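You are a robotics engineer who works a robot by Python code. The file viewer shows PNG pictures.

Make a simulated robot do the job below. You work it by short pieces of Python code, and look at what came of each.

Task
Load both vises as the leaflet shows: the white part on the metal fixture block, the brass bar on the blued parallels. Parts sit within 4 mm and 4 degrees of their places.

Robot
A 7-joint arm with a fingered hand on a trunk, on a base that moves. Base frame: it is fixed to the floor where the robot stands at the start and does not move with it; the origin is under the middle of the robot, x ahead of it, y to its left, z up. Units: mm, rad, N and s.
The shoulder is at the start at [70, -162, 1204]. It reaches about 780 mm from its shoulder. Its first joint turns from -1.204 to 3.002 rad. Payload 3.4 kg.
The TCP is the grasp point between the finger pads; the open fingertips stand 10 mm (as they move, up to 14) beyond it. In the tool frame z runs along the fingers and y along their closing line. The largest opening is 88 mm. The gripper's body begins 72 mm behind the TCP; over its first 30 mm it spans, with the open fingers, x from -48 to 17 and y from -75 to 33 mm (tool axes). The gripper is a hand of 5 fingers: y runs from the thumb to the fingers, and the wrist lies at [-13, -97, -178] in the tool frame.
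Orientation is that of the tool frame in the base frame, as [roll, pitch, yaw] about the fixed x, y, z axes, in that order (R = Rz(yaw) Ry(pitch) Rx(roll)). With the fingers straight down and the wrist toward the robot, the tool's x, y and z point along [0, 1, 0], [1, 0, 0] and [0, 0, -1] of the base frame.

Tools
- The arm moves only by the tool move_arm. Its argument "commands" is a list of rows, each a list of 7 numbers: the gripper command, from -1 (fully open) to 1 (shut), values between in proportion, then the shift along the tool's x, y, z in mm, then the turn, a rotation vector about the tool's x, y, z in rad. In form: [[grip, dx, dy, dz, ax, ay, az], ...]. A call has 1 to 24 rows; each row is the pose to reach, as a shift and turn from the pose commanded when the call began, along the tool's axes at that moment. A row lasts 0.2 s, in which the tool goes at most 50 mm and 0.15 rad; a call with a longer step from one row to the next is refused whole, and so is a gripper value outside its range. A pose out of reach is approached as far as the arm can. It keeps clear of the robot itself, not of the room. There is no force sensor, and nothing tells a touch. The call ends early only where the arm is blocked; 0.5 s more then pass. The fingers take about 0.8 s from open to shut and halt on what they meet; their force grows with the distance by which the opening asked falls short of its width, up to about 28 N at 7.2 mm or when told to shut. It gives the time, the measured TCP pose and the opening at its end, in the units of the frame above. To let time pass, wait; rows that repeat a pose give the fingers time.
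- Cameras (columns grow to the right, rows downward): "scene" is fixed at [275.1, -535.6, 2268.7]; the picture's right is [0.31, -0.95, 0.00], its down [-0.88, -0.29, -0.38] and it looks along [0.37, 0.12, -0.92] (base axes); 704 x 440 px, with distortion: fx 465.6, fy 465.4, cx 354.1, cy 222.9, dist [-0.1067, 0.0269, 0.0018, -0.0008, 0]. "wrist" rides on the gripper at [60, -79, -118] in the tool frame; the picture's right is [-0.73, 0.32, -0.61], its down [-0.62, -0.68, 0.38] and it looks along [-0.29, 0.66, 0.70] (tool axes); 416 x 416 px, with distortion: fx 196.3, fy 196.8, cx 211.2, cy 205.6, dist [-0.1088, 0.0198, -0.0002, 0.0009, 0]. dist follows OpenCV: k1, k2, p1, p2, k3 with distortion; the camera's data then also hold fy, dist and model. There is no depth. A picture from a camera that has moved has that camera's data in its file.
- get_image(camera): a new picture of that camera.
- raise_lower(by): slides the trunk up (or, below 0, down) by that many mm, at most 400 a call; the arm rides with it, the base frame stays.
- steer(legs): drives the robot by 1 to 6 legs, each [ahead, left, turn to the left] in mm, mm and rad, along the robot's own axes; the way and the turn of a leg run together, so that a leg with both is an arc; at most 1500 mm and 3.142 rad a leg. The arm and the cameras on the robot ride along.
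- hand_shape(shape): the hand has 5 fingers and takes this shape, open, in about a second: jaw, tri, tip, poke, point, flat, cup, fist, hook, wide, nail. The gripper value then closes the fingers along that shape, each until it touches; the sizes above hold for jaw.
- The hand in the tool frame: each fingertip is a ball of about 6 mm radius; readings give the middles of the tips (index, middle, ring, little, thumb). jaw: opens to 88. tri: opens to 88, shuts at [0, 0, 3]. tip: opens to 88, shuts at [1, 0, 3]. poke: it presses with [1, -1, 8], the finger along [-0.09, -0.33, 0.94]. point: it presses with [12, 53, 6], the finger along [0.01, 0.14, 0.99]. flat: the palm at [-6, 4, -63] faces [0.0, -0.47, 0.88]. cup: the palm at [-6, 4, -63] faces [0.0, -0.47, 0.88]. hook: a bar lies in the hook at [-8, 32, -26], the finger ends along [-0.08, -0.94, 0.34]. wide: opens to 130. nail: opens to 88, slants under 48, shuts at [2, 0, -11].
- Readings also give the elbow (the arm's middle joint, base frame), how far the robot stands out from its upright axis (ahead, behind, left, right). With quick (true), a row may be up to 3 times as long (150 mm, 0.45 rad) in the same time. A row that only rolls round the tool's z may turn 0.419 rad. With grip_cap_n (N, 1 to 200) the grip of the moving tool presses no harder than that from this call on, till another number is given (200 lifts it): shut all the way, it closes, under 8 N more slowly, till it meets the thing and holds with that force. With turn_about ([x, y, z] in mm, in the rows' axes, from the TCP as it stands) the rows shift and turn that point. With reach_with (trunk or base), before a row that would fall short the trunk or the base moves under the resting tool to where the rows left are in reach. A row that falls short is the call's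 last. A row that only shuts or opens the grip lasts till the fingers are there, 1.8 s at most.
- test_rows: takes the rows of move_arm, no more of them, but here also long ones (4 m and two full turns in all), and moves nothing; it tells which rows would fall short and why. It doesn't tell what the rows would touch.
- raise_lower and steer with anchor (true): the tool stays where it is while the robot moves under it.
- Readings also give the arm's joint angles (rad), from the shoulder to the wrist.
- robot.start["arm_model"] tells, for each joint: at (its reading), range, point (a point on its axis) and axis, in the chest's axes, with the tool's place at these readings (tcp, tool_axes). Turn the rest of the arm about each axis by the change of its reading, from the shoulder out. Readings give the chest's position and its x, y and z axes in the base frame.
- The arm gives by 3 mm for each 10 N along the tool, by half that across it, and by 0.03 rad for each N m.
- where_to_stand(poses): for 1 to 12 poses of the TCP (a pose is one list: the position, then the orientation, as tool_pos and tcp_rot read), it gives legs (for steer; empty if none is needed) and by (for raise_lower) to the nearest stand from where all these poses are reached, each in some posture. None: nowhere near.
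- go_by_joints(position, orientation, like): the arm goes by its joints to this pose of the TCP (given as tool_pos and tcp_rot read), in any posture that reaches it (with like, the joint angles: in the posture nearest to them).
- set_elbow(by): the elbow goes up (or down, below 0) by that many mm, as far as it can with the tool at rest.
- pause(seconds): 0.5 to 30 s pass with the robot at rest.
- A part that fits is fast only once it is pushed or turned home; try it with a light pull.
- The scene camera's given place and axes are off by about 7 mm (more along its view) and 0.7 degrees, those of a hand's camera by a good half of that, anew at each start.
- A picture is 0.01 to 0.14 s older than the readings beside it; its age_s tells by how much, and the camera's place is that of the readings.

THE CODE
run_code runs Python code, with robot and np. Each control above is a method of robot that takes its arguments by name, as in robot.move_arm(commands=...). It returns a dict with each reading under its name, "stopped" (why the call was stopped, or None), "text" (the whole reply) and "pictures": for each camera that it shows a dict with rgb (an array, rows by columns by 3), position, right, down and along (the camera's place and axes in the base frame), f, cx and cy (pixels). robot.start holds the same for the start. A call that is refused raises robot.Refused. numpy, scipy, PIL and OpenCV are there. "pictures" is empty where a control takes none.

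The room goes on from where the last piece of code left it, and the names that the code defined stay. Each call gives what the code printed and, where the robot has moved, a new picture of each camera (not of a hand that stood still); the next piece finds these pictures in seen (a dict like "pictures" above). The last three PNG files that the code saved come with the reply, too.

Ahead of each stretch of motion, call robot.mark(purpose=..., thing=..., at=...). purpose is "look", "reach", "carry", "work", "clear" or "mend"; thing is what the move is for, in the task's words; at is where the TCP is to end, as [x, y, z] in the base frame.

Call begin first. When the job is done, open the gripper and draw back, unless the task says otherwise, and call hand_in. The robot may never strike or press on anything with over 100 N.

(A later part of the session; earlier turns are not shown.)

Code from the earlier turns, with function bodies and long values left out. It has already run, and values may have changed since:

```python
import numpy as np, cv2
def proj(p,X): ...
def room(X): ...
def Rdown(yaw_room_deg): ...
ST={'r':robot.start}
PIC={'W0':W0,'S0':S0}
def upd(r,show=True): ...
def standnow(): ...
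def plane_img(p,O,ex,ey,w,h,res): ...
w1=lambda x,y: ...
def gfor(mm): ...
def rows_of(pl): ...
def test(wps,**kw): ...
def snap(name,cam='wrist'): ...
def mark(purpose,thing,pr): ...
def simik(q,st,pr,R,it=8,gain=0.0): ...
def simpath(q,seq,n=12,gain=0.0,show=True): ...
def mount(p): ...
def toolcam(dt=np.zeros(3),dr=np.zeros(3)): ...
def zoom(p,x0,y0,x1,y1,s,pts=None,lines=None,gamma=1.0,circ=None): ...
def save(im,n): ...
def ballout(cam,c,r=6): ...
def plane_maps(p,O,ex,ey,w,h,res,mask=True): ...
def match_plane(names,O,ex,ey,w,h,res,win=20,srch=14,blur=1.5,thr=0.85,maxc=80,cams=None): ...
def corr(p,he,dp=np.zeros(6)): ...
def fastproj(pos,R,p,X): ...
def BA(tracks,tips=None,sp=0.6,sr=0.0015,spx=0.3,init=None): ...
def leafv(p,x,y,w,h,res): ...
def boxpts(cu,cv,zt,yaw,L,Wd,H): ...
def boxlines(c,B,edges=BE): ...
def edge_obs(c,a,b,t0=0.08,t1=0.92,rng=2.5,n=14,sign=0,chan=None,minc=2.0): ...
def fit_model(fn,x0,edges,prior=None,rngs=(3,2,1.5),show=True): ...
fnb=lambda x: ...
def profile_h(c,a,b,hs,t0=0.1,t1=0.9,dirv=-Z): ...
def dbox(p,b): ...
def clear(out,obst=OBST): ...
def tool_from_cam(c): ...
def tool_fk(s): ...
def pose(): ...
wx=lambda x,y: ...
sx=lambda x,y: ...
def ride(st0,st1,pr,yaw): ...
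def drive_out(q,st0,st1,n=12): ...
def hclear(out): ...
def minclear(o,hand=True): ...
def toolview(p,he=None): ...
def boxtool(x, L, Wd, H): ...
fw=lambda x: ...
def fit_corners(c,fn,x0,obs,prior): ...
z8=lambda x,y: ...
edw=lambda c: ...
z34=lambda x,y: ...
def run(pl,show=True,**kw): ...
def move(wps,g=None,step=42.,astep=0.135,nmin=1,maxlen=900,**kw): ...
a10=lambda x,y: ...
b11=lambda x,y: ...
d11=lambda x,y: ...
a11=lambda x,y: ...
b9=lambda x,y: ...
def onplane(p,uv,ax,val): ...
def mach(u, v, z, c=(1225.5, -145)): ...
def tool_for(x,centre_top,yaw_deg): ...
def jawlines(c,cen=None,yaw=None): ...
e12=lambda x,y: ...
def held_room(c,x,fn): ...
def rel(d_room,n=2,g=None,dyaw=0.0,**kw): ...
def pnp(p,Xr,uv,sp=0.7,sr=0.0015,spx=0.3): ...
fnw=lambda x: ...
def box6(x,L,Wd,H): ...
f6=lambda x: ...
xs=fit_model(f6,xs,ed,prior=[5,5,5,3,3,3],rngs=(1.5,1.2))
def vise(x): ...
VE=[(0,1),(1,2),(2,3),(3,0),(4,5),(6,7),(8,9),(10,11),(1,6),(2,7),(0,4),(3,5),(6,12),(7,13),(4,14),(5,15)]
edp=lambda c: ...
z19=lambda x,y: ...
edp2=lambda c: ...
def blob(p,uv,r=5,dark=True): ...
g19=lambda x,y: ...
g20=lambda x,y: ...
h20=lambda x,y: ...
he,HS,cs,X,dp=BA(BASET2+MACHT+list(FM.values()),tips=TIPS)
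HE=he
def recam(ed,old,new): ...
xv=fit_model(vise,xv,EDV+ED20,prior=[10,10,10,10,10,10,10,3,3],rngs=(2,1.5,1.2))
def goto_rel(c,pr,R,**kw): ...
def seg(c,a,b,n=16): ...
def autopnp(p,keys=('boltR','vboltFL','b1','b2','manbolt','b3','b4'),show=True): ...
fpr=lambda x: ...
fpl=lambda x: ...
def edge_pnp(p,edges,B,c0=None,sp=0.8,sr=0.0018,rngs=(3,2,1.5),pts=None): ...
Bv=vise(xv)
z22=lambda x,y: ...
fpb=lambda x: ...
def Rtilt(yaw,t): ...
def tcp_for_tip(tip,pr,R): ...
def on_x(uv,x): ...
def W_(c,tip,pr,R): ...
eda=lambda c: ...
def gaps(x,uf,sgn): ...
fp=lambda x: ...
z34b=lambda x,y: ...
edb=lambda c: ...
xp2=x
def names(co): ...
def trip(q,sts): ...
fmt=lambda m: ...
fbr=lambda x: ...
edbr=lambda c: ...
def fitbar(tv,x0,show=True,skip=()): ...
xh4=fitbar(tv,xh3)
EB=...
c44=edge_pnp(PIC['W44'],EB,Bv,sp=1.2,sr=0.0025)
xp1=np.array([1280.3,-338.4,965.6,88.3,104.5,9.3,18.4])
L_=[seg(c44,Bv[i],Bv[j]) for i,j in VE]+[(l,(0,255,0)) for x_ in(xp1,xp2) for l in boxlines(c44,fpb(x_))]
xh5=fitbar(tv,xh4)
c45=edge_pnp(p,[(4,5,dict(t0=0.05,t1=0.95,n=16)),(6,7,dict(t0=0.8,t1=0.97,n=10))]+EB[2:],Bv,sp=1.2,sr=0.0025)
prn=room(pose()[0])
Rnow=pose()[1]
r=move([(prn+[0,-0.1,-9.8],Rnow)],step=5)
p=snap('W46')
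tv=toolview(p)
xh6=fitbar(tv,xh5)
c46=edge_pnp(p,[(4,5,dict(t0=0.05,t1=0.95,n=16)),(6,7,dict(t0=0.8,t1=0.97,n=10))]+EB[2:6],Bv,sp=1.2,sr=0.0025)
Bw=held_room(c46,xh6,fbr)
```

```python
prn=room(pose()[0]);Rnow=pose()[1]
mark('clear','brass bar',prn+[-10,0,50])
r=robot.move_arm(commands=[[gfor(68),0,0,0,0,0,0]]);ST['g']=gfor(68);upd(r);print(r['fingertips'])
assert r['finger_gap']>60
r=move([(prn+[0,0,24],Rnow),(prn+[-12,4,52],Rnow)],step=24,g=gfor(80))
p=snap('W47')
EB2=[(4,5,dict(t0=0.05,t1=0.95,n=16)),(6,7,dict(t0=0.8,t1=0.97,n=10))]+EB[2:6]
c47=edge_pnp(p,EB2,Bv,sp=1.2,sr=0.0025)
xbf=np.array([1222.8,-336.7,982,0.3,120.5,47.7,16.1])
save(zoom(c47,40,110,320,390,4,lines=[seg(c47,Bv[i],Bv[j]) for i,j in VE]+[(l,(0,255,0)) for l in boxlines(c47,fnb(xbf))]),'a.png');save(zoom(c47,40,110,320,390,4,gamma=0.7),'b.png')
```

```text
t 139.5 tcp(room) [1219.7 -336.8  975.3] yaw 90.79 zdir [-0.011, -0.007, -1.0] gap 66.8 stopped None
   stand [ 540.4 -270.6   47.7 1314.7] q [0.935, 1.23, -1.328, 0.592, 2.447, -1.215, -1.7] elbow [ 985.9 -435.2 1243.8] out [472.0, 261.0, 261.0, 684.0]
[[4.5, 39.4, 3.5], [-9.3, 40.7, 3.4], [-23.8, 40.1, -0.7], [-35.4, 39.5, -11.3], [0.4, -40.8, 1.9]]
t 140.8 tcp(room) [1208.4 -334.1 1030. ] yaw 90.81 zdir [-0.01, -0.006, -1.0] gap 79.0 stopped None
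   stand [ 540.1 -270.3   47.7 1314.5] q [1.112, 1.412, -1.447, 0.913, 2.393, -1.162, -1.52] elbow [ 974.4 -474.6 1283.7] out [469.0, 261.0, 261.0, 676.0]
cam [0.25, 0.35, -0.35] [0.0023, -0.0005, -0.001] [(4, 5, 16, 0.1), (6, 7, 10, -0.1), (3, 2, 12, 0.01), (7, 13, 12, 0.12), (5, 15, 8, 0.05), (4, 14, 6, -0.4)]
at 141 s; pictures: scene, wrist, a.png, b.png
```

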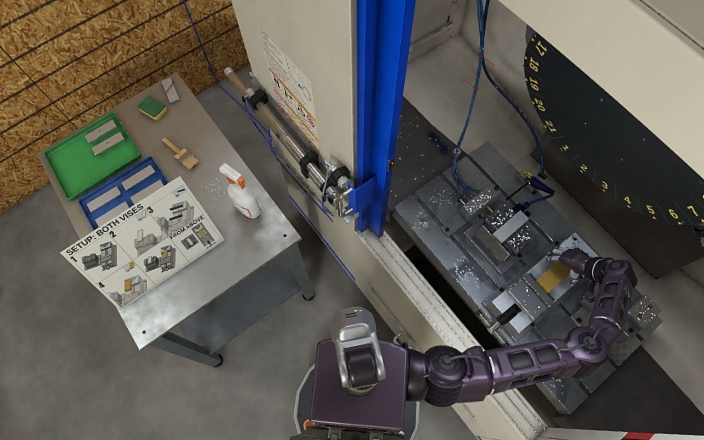

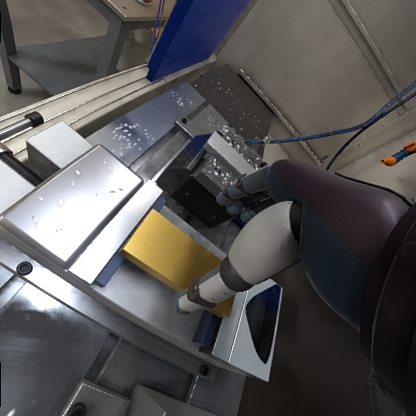

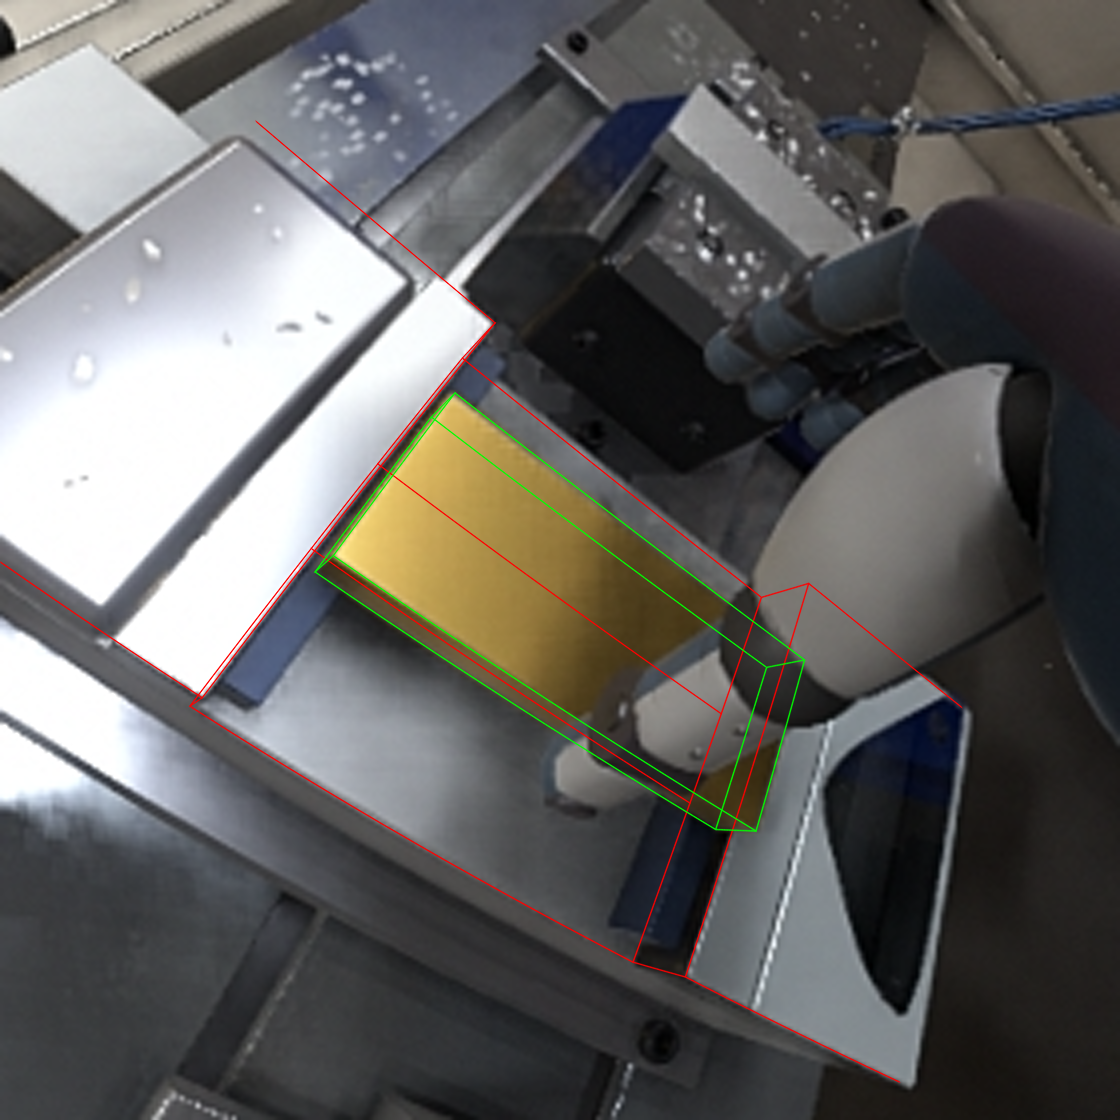

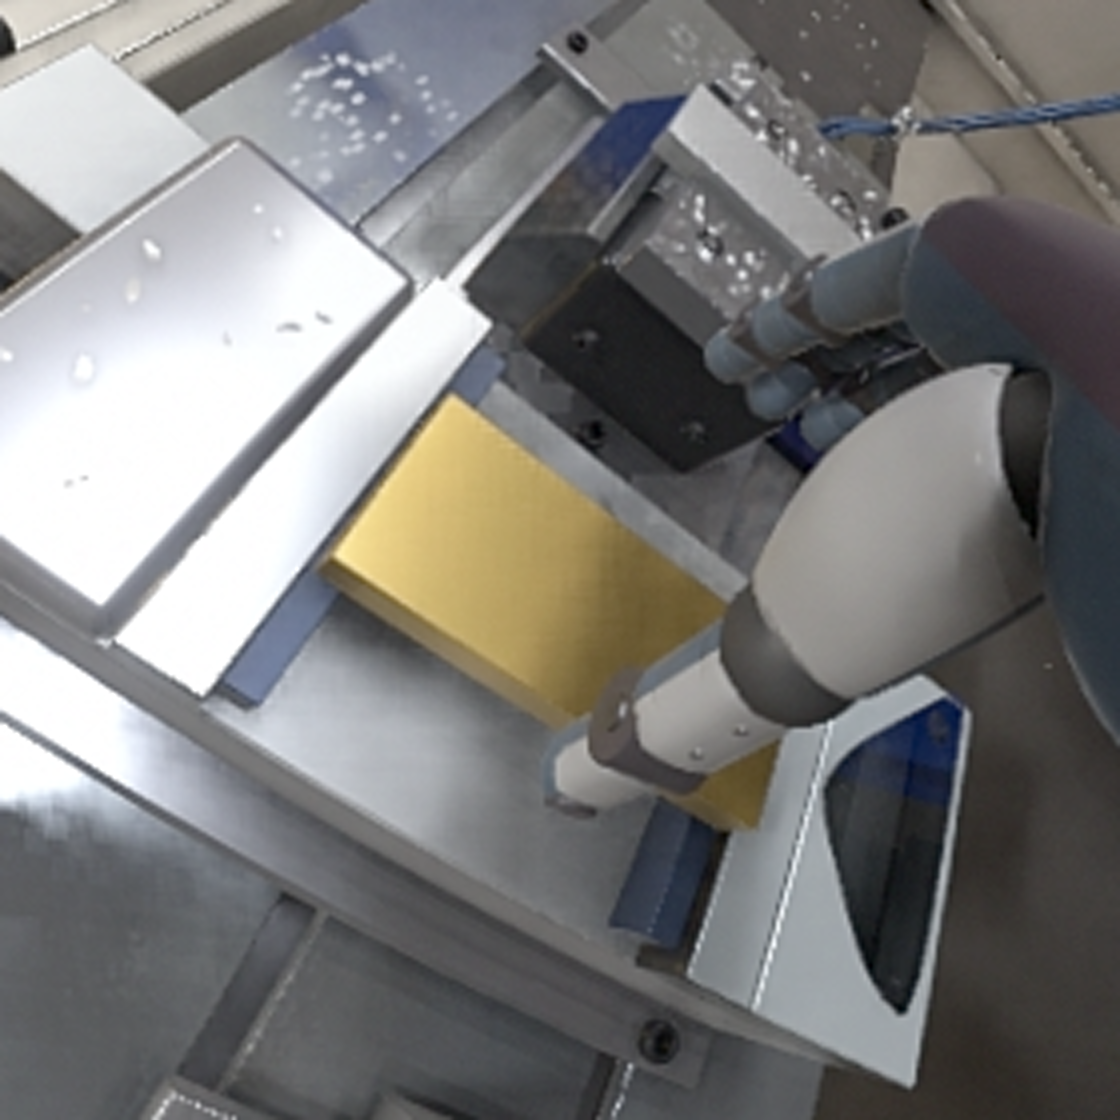

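```python
Bq=fnb(xbf);print(np.c_[room(Bq),proj(c47,Bq)])
xbf=fit_model(fnb,xbf,[(c47,3,0,{}),(c47,0,1,dict(t0=0.04,t1=0.45)),(c47,0,1,dict(t0=0.87,t1=0.97,n=4)),(c47,2,3,dict(t0=0.32,t1=0.95)),(c47,1,2,dict(t0=0.05,t1=0.42,n=8)),(c47,4,5,dict(t0=0.1,t1=0.48,n=10))],prior=[4,4,4,4,.01,.01,.01],rngs=(2,1.5,1.0))
for nm,x_ in(('far',xp1),('near',xp2)): print(nm,np.c_[room(fpb(x_)),proj(c47,fpb(x_))])
xp2f=fit_model(fpb,xp2,[(c47,0,1,dict(t0=0.03,t1=0.22,n=8)),(c47,0,1,dict(t0=0.85,t1=0.97,n=4)),(c47,3,0,dict(t0=0.25,t1=0.75,n=4)),(c47,1,2,dict(t0=0.25,t1=0.75,n=4)),(c47,2,3,dict(t0=0.75,t1=0.97,n=6))],prior=[3,3,.05,3,.01,.01,.01],rngs=(2,1.5,1.2));gaps(xp2f,xv[0],-1)
ims=[]
for k in PIC:
    if k[0]=='W' and int(k[1:]) in (1,2,3,4,5,6,7,8,9,38,39,41,42):
        ims.append((k,leafv(corr(PIC[k],HE),0,0,400,300,1.0)))
rows_=[np.hstack([cv2.putText(im.copy(),k,(5,20),0,0.7,(255,0,0),2) for k,im in (ims+ims)[i:i+4]]) for i in range(0,len(ims),4)]
save(np.vstack(rows_),'a.png')
save(leafv(cs['S0'],0,0,400,300,0.35),'b.png')
```

```text
[[1162.7 -360.9  982.   122.8  248.4]
 [1283.2 -360.2  982.   228.5  317.3]
 [1282.9 -312.5  982.   240.7  274.5]
 [1162.4 -313.2  982.   153.3  207.7]
 [1162.7 -360.9  965.9  118.3  252.5]
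 [1283.2 -360.2  965.9  218.4  316.9]
 [1282.9 -312.5  965.9  231.2  276.3]
 [1162.4 -313.2  965.9  147.3  213.8]]
fit [1222.41, -336.72, 982.33, 0.63, 120.5, 47.7, 16.1]
  sd [0.11, 0.16, 0.31, 0.16, 0.01, 0.01, 0.01]
  res [(3, 0, 14, 0.09), (0, 1, 13, -0.21), (0, 1, 2, 0.03), (2, 3, 14, -0.35), (1, 2, 8, 0.22), (4, 5, 10, -0.05)]
far [[1283.4 -390.8  965.6  208.2  348.1]
 [1286.5 -286.3  965.6  238.7  259.3]
 [1277.2 -286.   965.6  233.7  255.1]
 [1274.1 -390.5  965.6  201.1  344. ]
 [1283.4 -390.8  947.2  197.9  345.4]
 [1286.5 -286.3  947.2  229.2  262. ]
 [1277.2 -286.   947.2  224.4  258. ]
 [1274.1 -390.5  947.2  191.1  341.6]]
near [[1169.5 -389.3  965.6  104.   286.3]
 [1170.3 -284.8  965.6  166.8  200.3]
 [1161.  -284.7  965.6  160.2  194.9]
 [1160.2 -389.2  965.6   94.   279.8]
 [1169.5 -389.3  947.2  100.5  287.7]
 [1170.3 -284.8  947.2  160.2  206.6]
 [1161.  -284.7  947.2  153.9  201.6]
 [1160.2 -389.2  947.2   91.3  281.8]]
fit [1165.18, -336.58, 965.59, 89.5, 104.5, 9.3, 18.4]
  sd [0.16, 0.18, 0.05, 0.24, 0.01, 0.01, 0.01]
  res [(0, 1, 8, 0.65), (0, 1, 4, 0.14), (3, 0, 4, -0.23), (1, 2, 4, -0.89), (2, 3, 6, 0.5)]
corner u from jaw [ 9.9 10.1  0.8  0.6] v [-51.6  52.9  53.  -51.5] centre v 0.7 angle -0.1
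at 141 s; pictures: a.png, b.png
```

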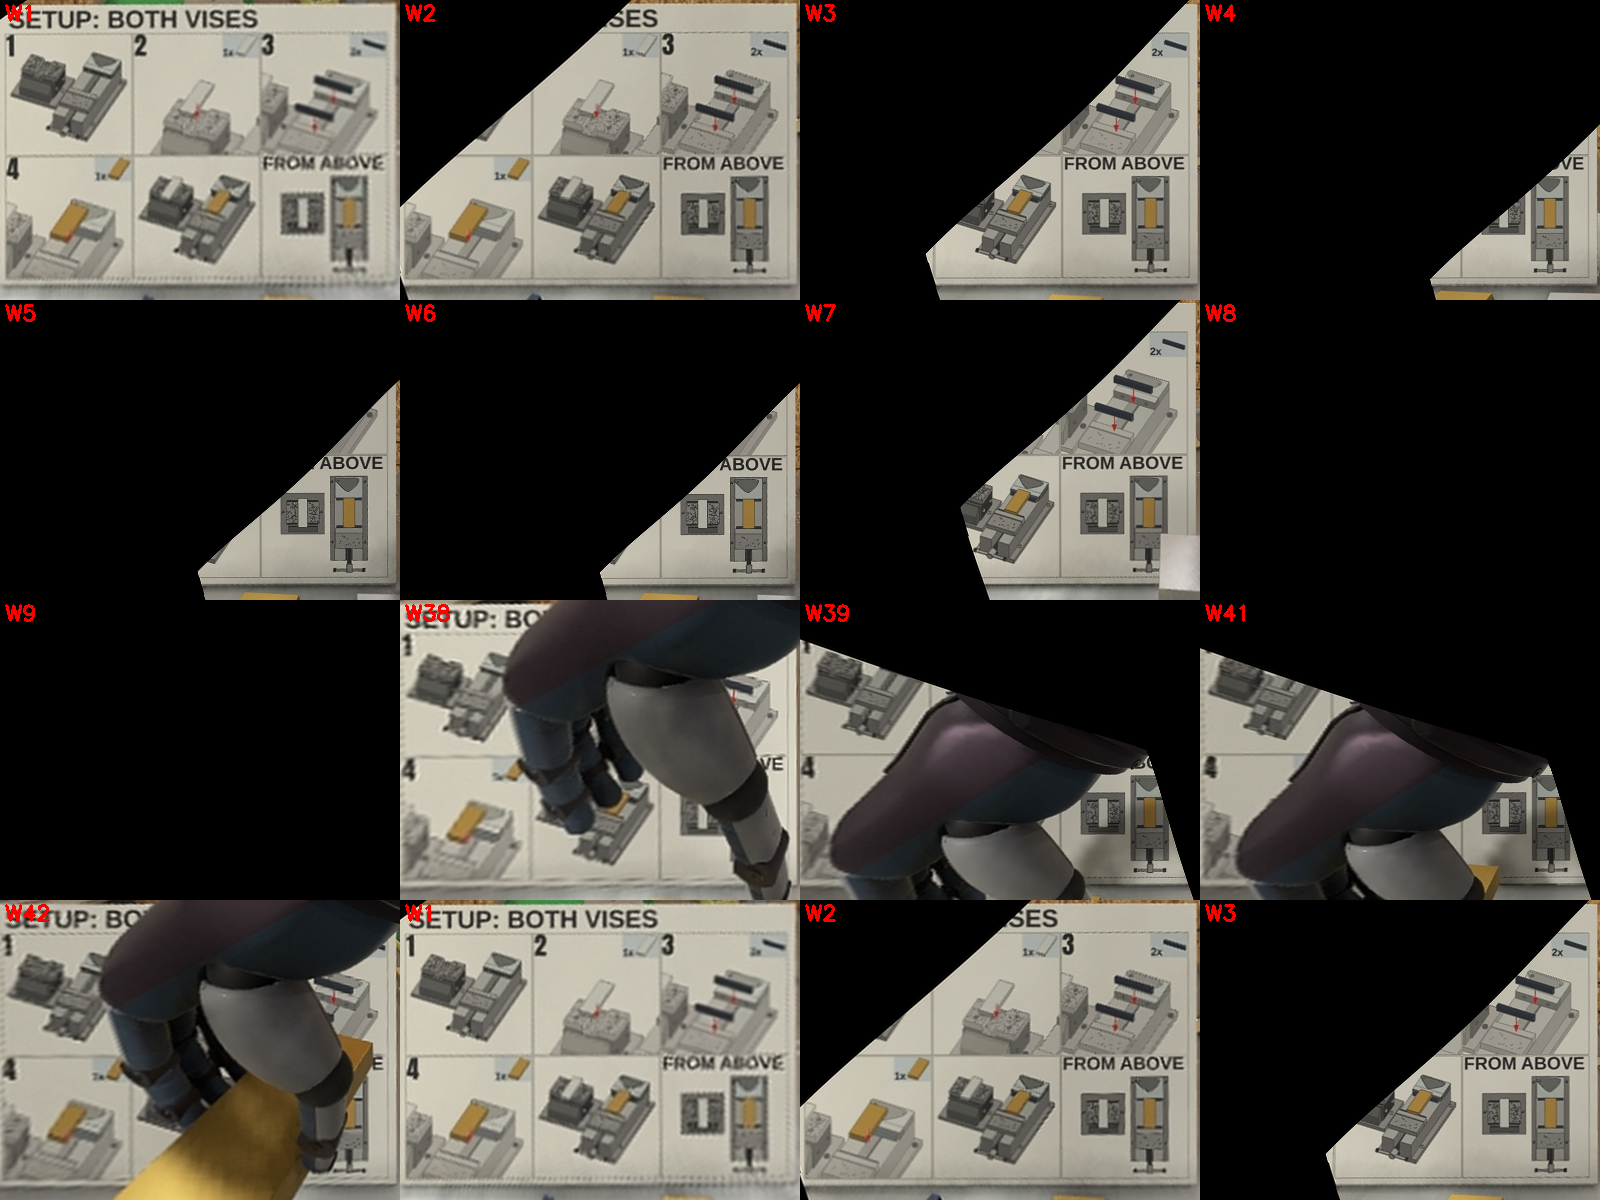

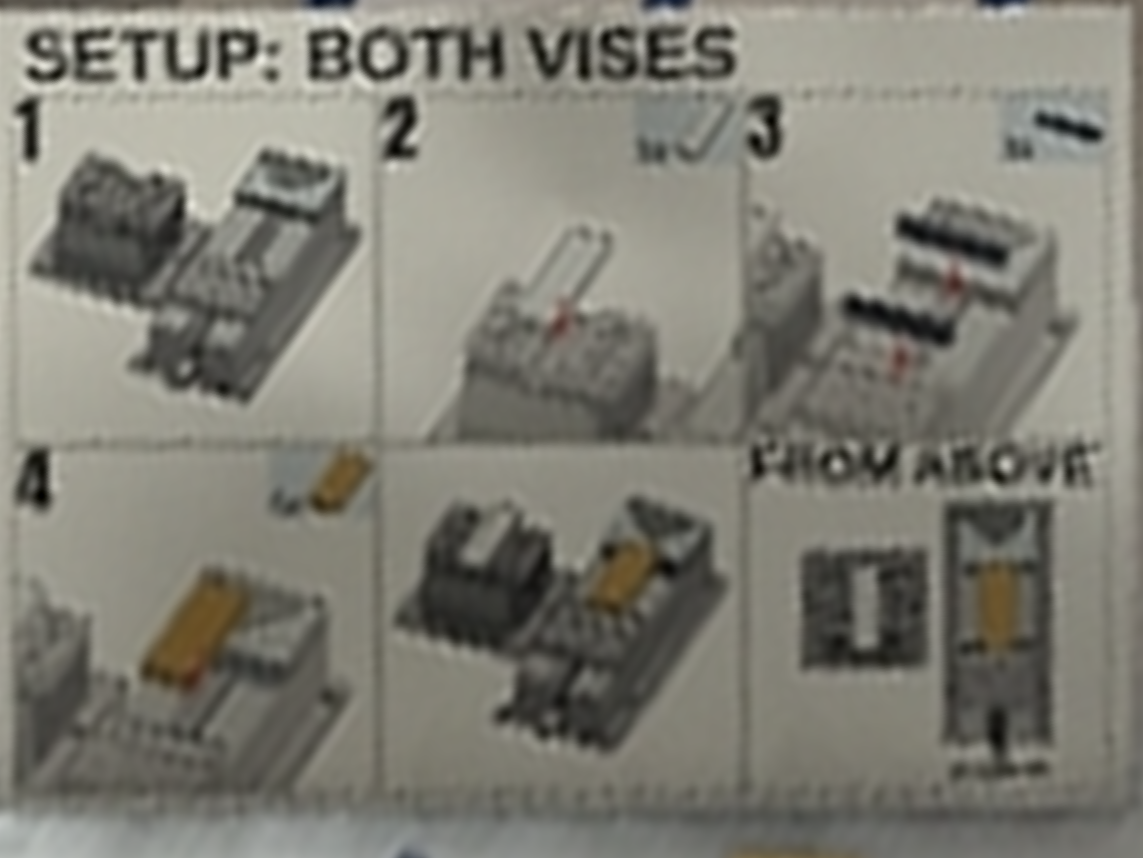

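```python
stn=standnow();qn=np.array(ST['r']['joint angles']);prn=room(pose()[0]);Rnow=pose()[1]
wp=[([1140,-255,1048],Rdown(95)),([1010,-165,1060],Rdown(102))]
q2,o3=simpath(qn,[(stn,prn,Rnow)]+[(stn,a_,b_) for a_,b_ in wp],gain=0.03);mc=minclear(o3,hand=False);print(fmt(mc));assert min(mc.values())>50
mark('clear','brass bar',wp[-1][0])
r=move(wp,g=-1.0)
p=snap('W48');c48=corr(p,HE);ps=snap('S48','scene');cS=dict(cs['S0']);cS['rgb']=ps['rgb']
save(zoom(c48,166,216,416,416,5,lines=boxlines(c48,f6(xs)),gamma=0.7),'a.png')
save(zoom(cS,470,185,620,335,7,gamma=0.7),'b.png')
save(np.hstack([zoom(cs['S0'],30,50,320,360,3),zoom(cS,30,50,320,360,3)]),'c.png')
```

```text
-> [1140 -255 1048] err 0.0 m 0.47 [1.11, 1.52, -1.4, 1.46, 2.2, -0.94, -1.18] elbow [ 961.1 -503.8 1299.8] sh [ 706.4 -327.3 1314.5]
   -> [1010 -165 1060] err 0.0 m 0.48 [1.11, 1.51, -1.37, 2.03, 1.78, -0.78, -0.59] elbow [ 963.6 -500.2 1298.4] sh [ 706.4 -327.3 1314.5]
{'bracket': 368, 'post': 314, 'postR': 59, 'bottle': 721}
t 143.6 tcp(room) [1009.9 -162.7 1061.1] yaw 102.24 zdir [0.001, 0.002, -1.0] gap 86.9 stopped None
   stand [ 541.  -269.4   47.7 1314.6] q [1.107, 1.503, -1.358, 2.03, 1.777, -0.787, -0.588] elbow [ 963.  -498.  1301.4] out [459.0, 261.0, 261.0, 534.0]
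at 144 s; pictures: scene, wrist, a.png, b.png, c.png
```

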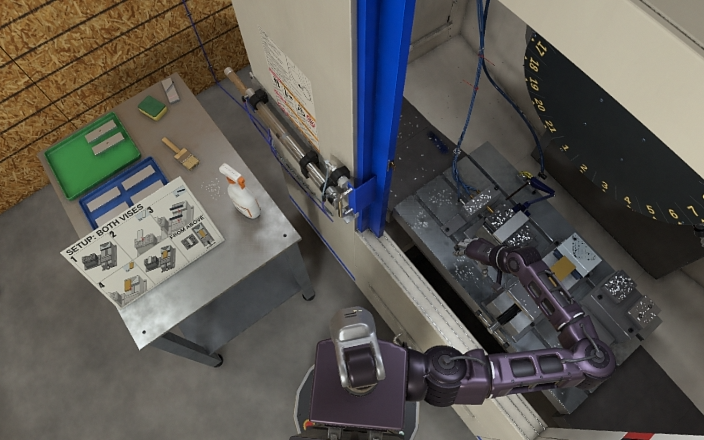

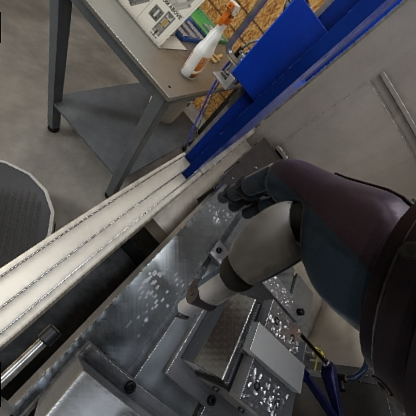

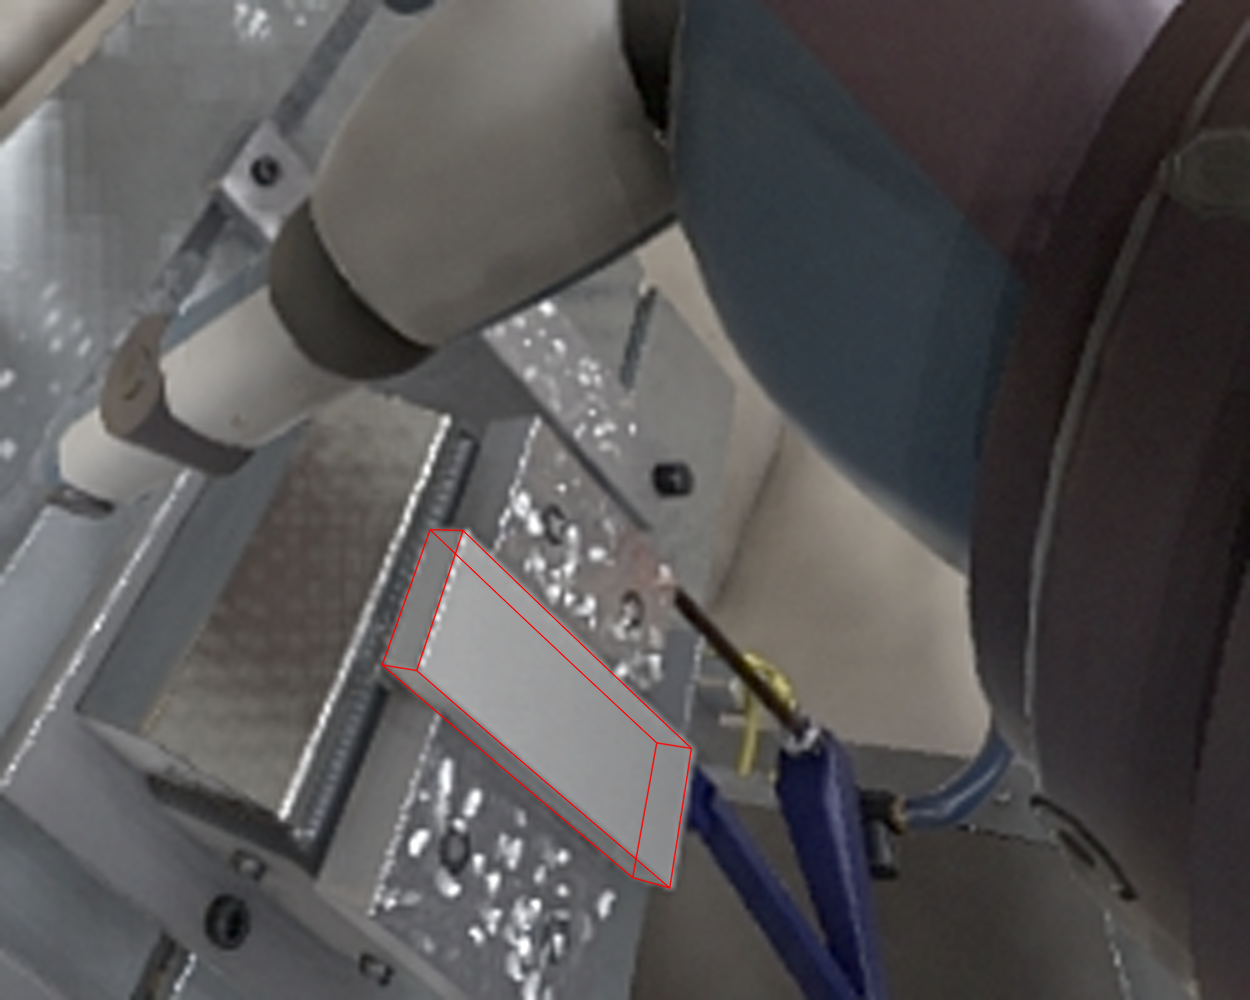

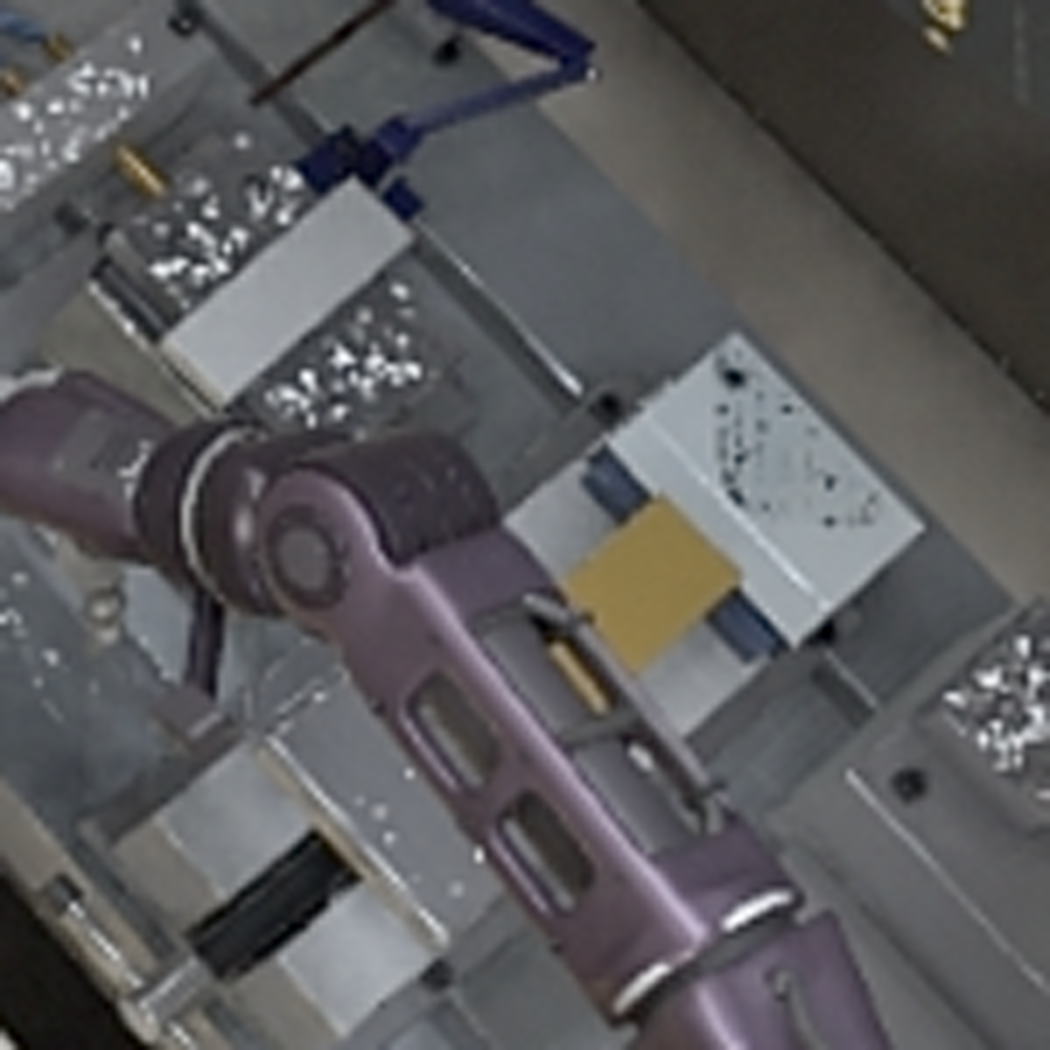

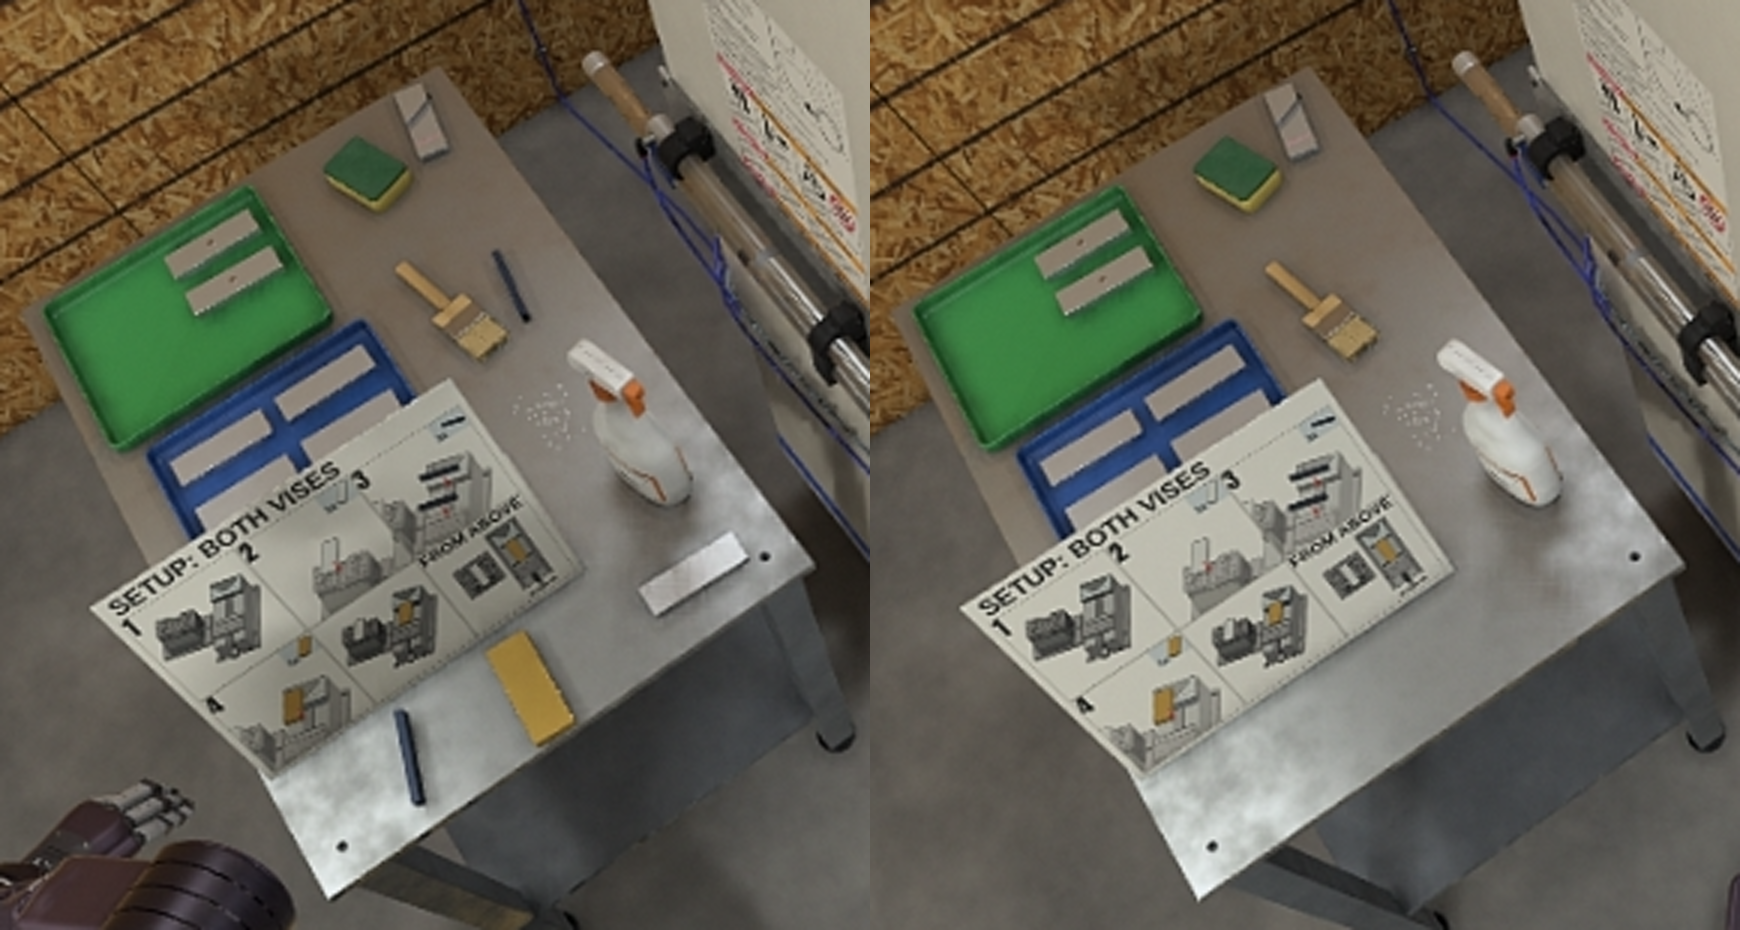

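Request:
hand_in()

```text
Handed in.
```

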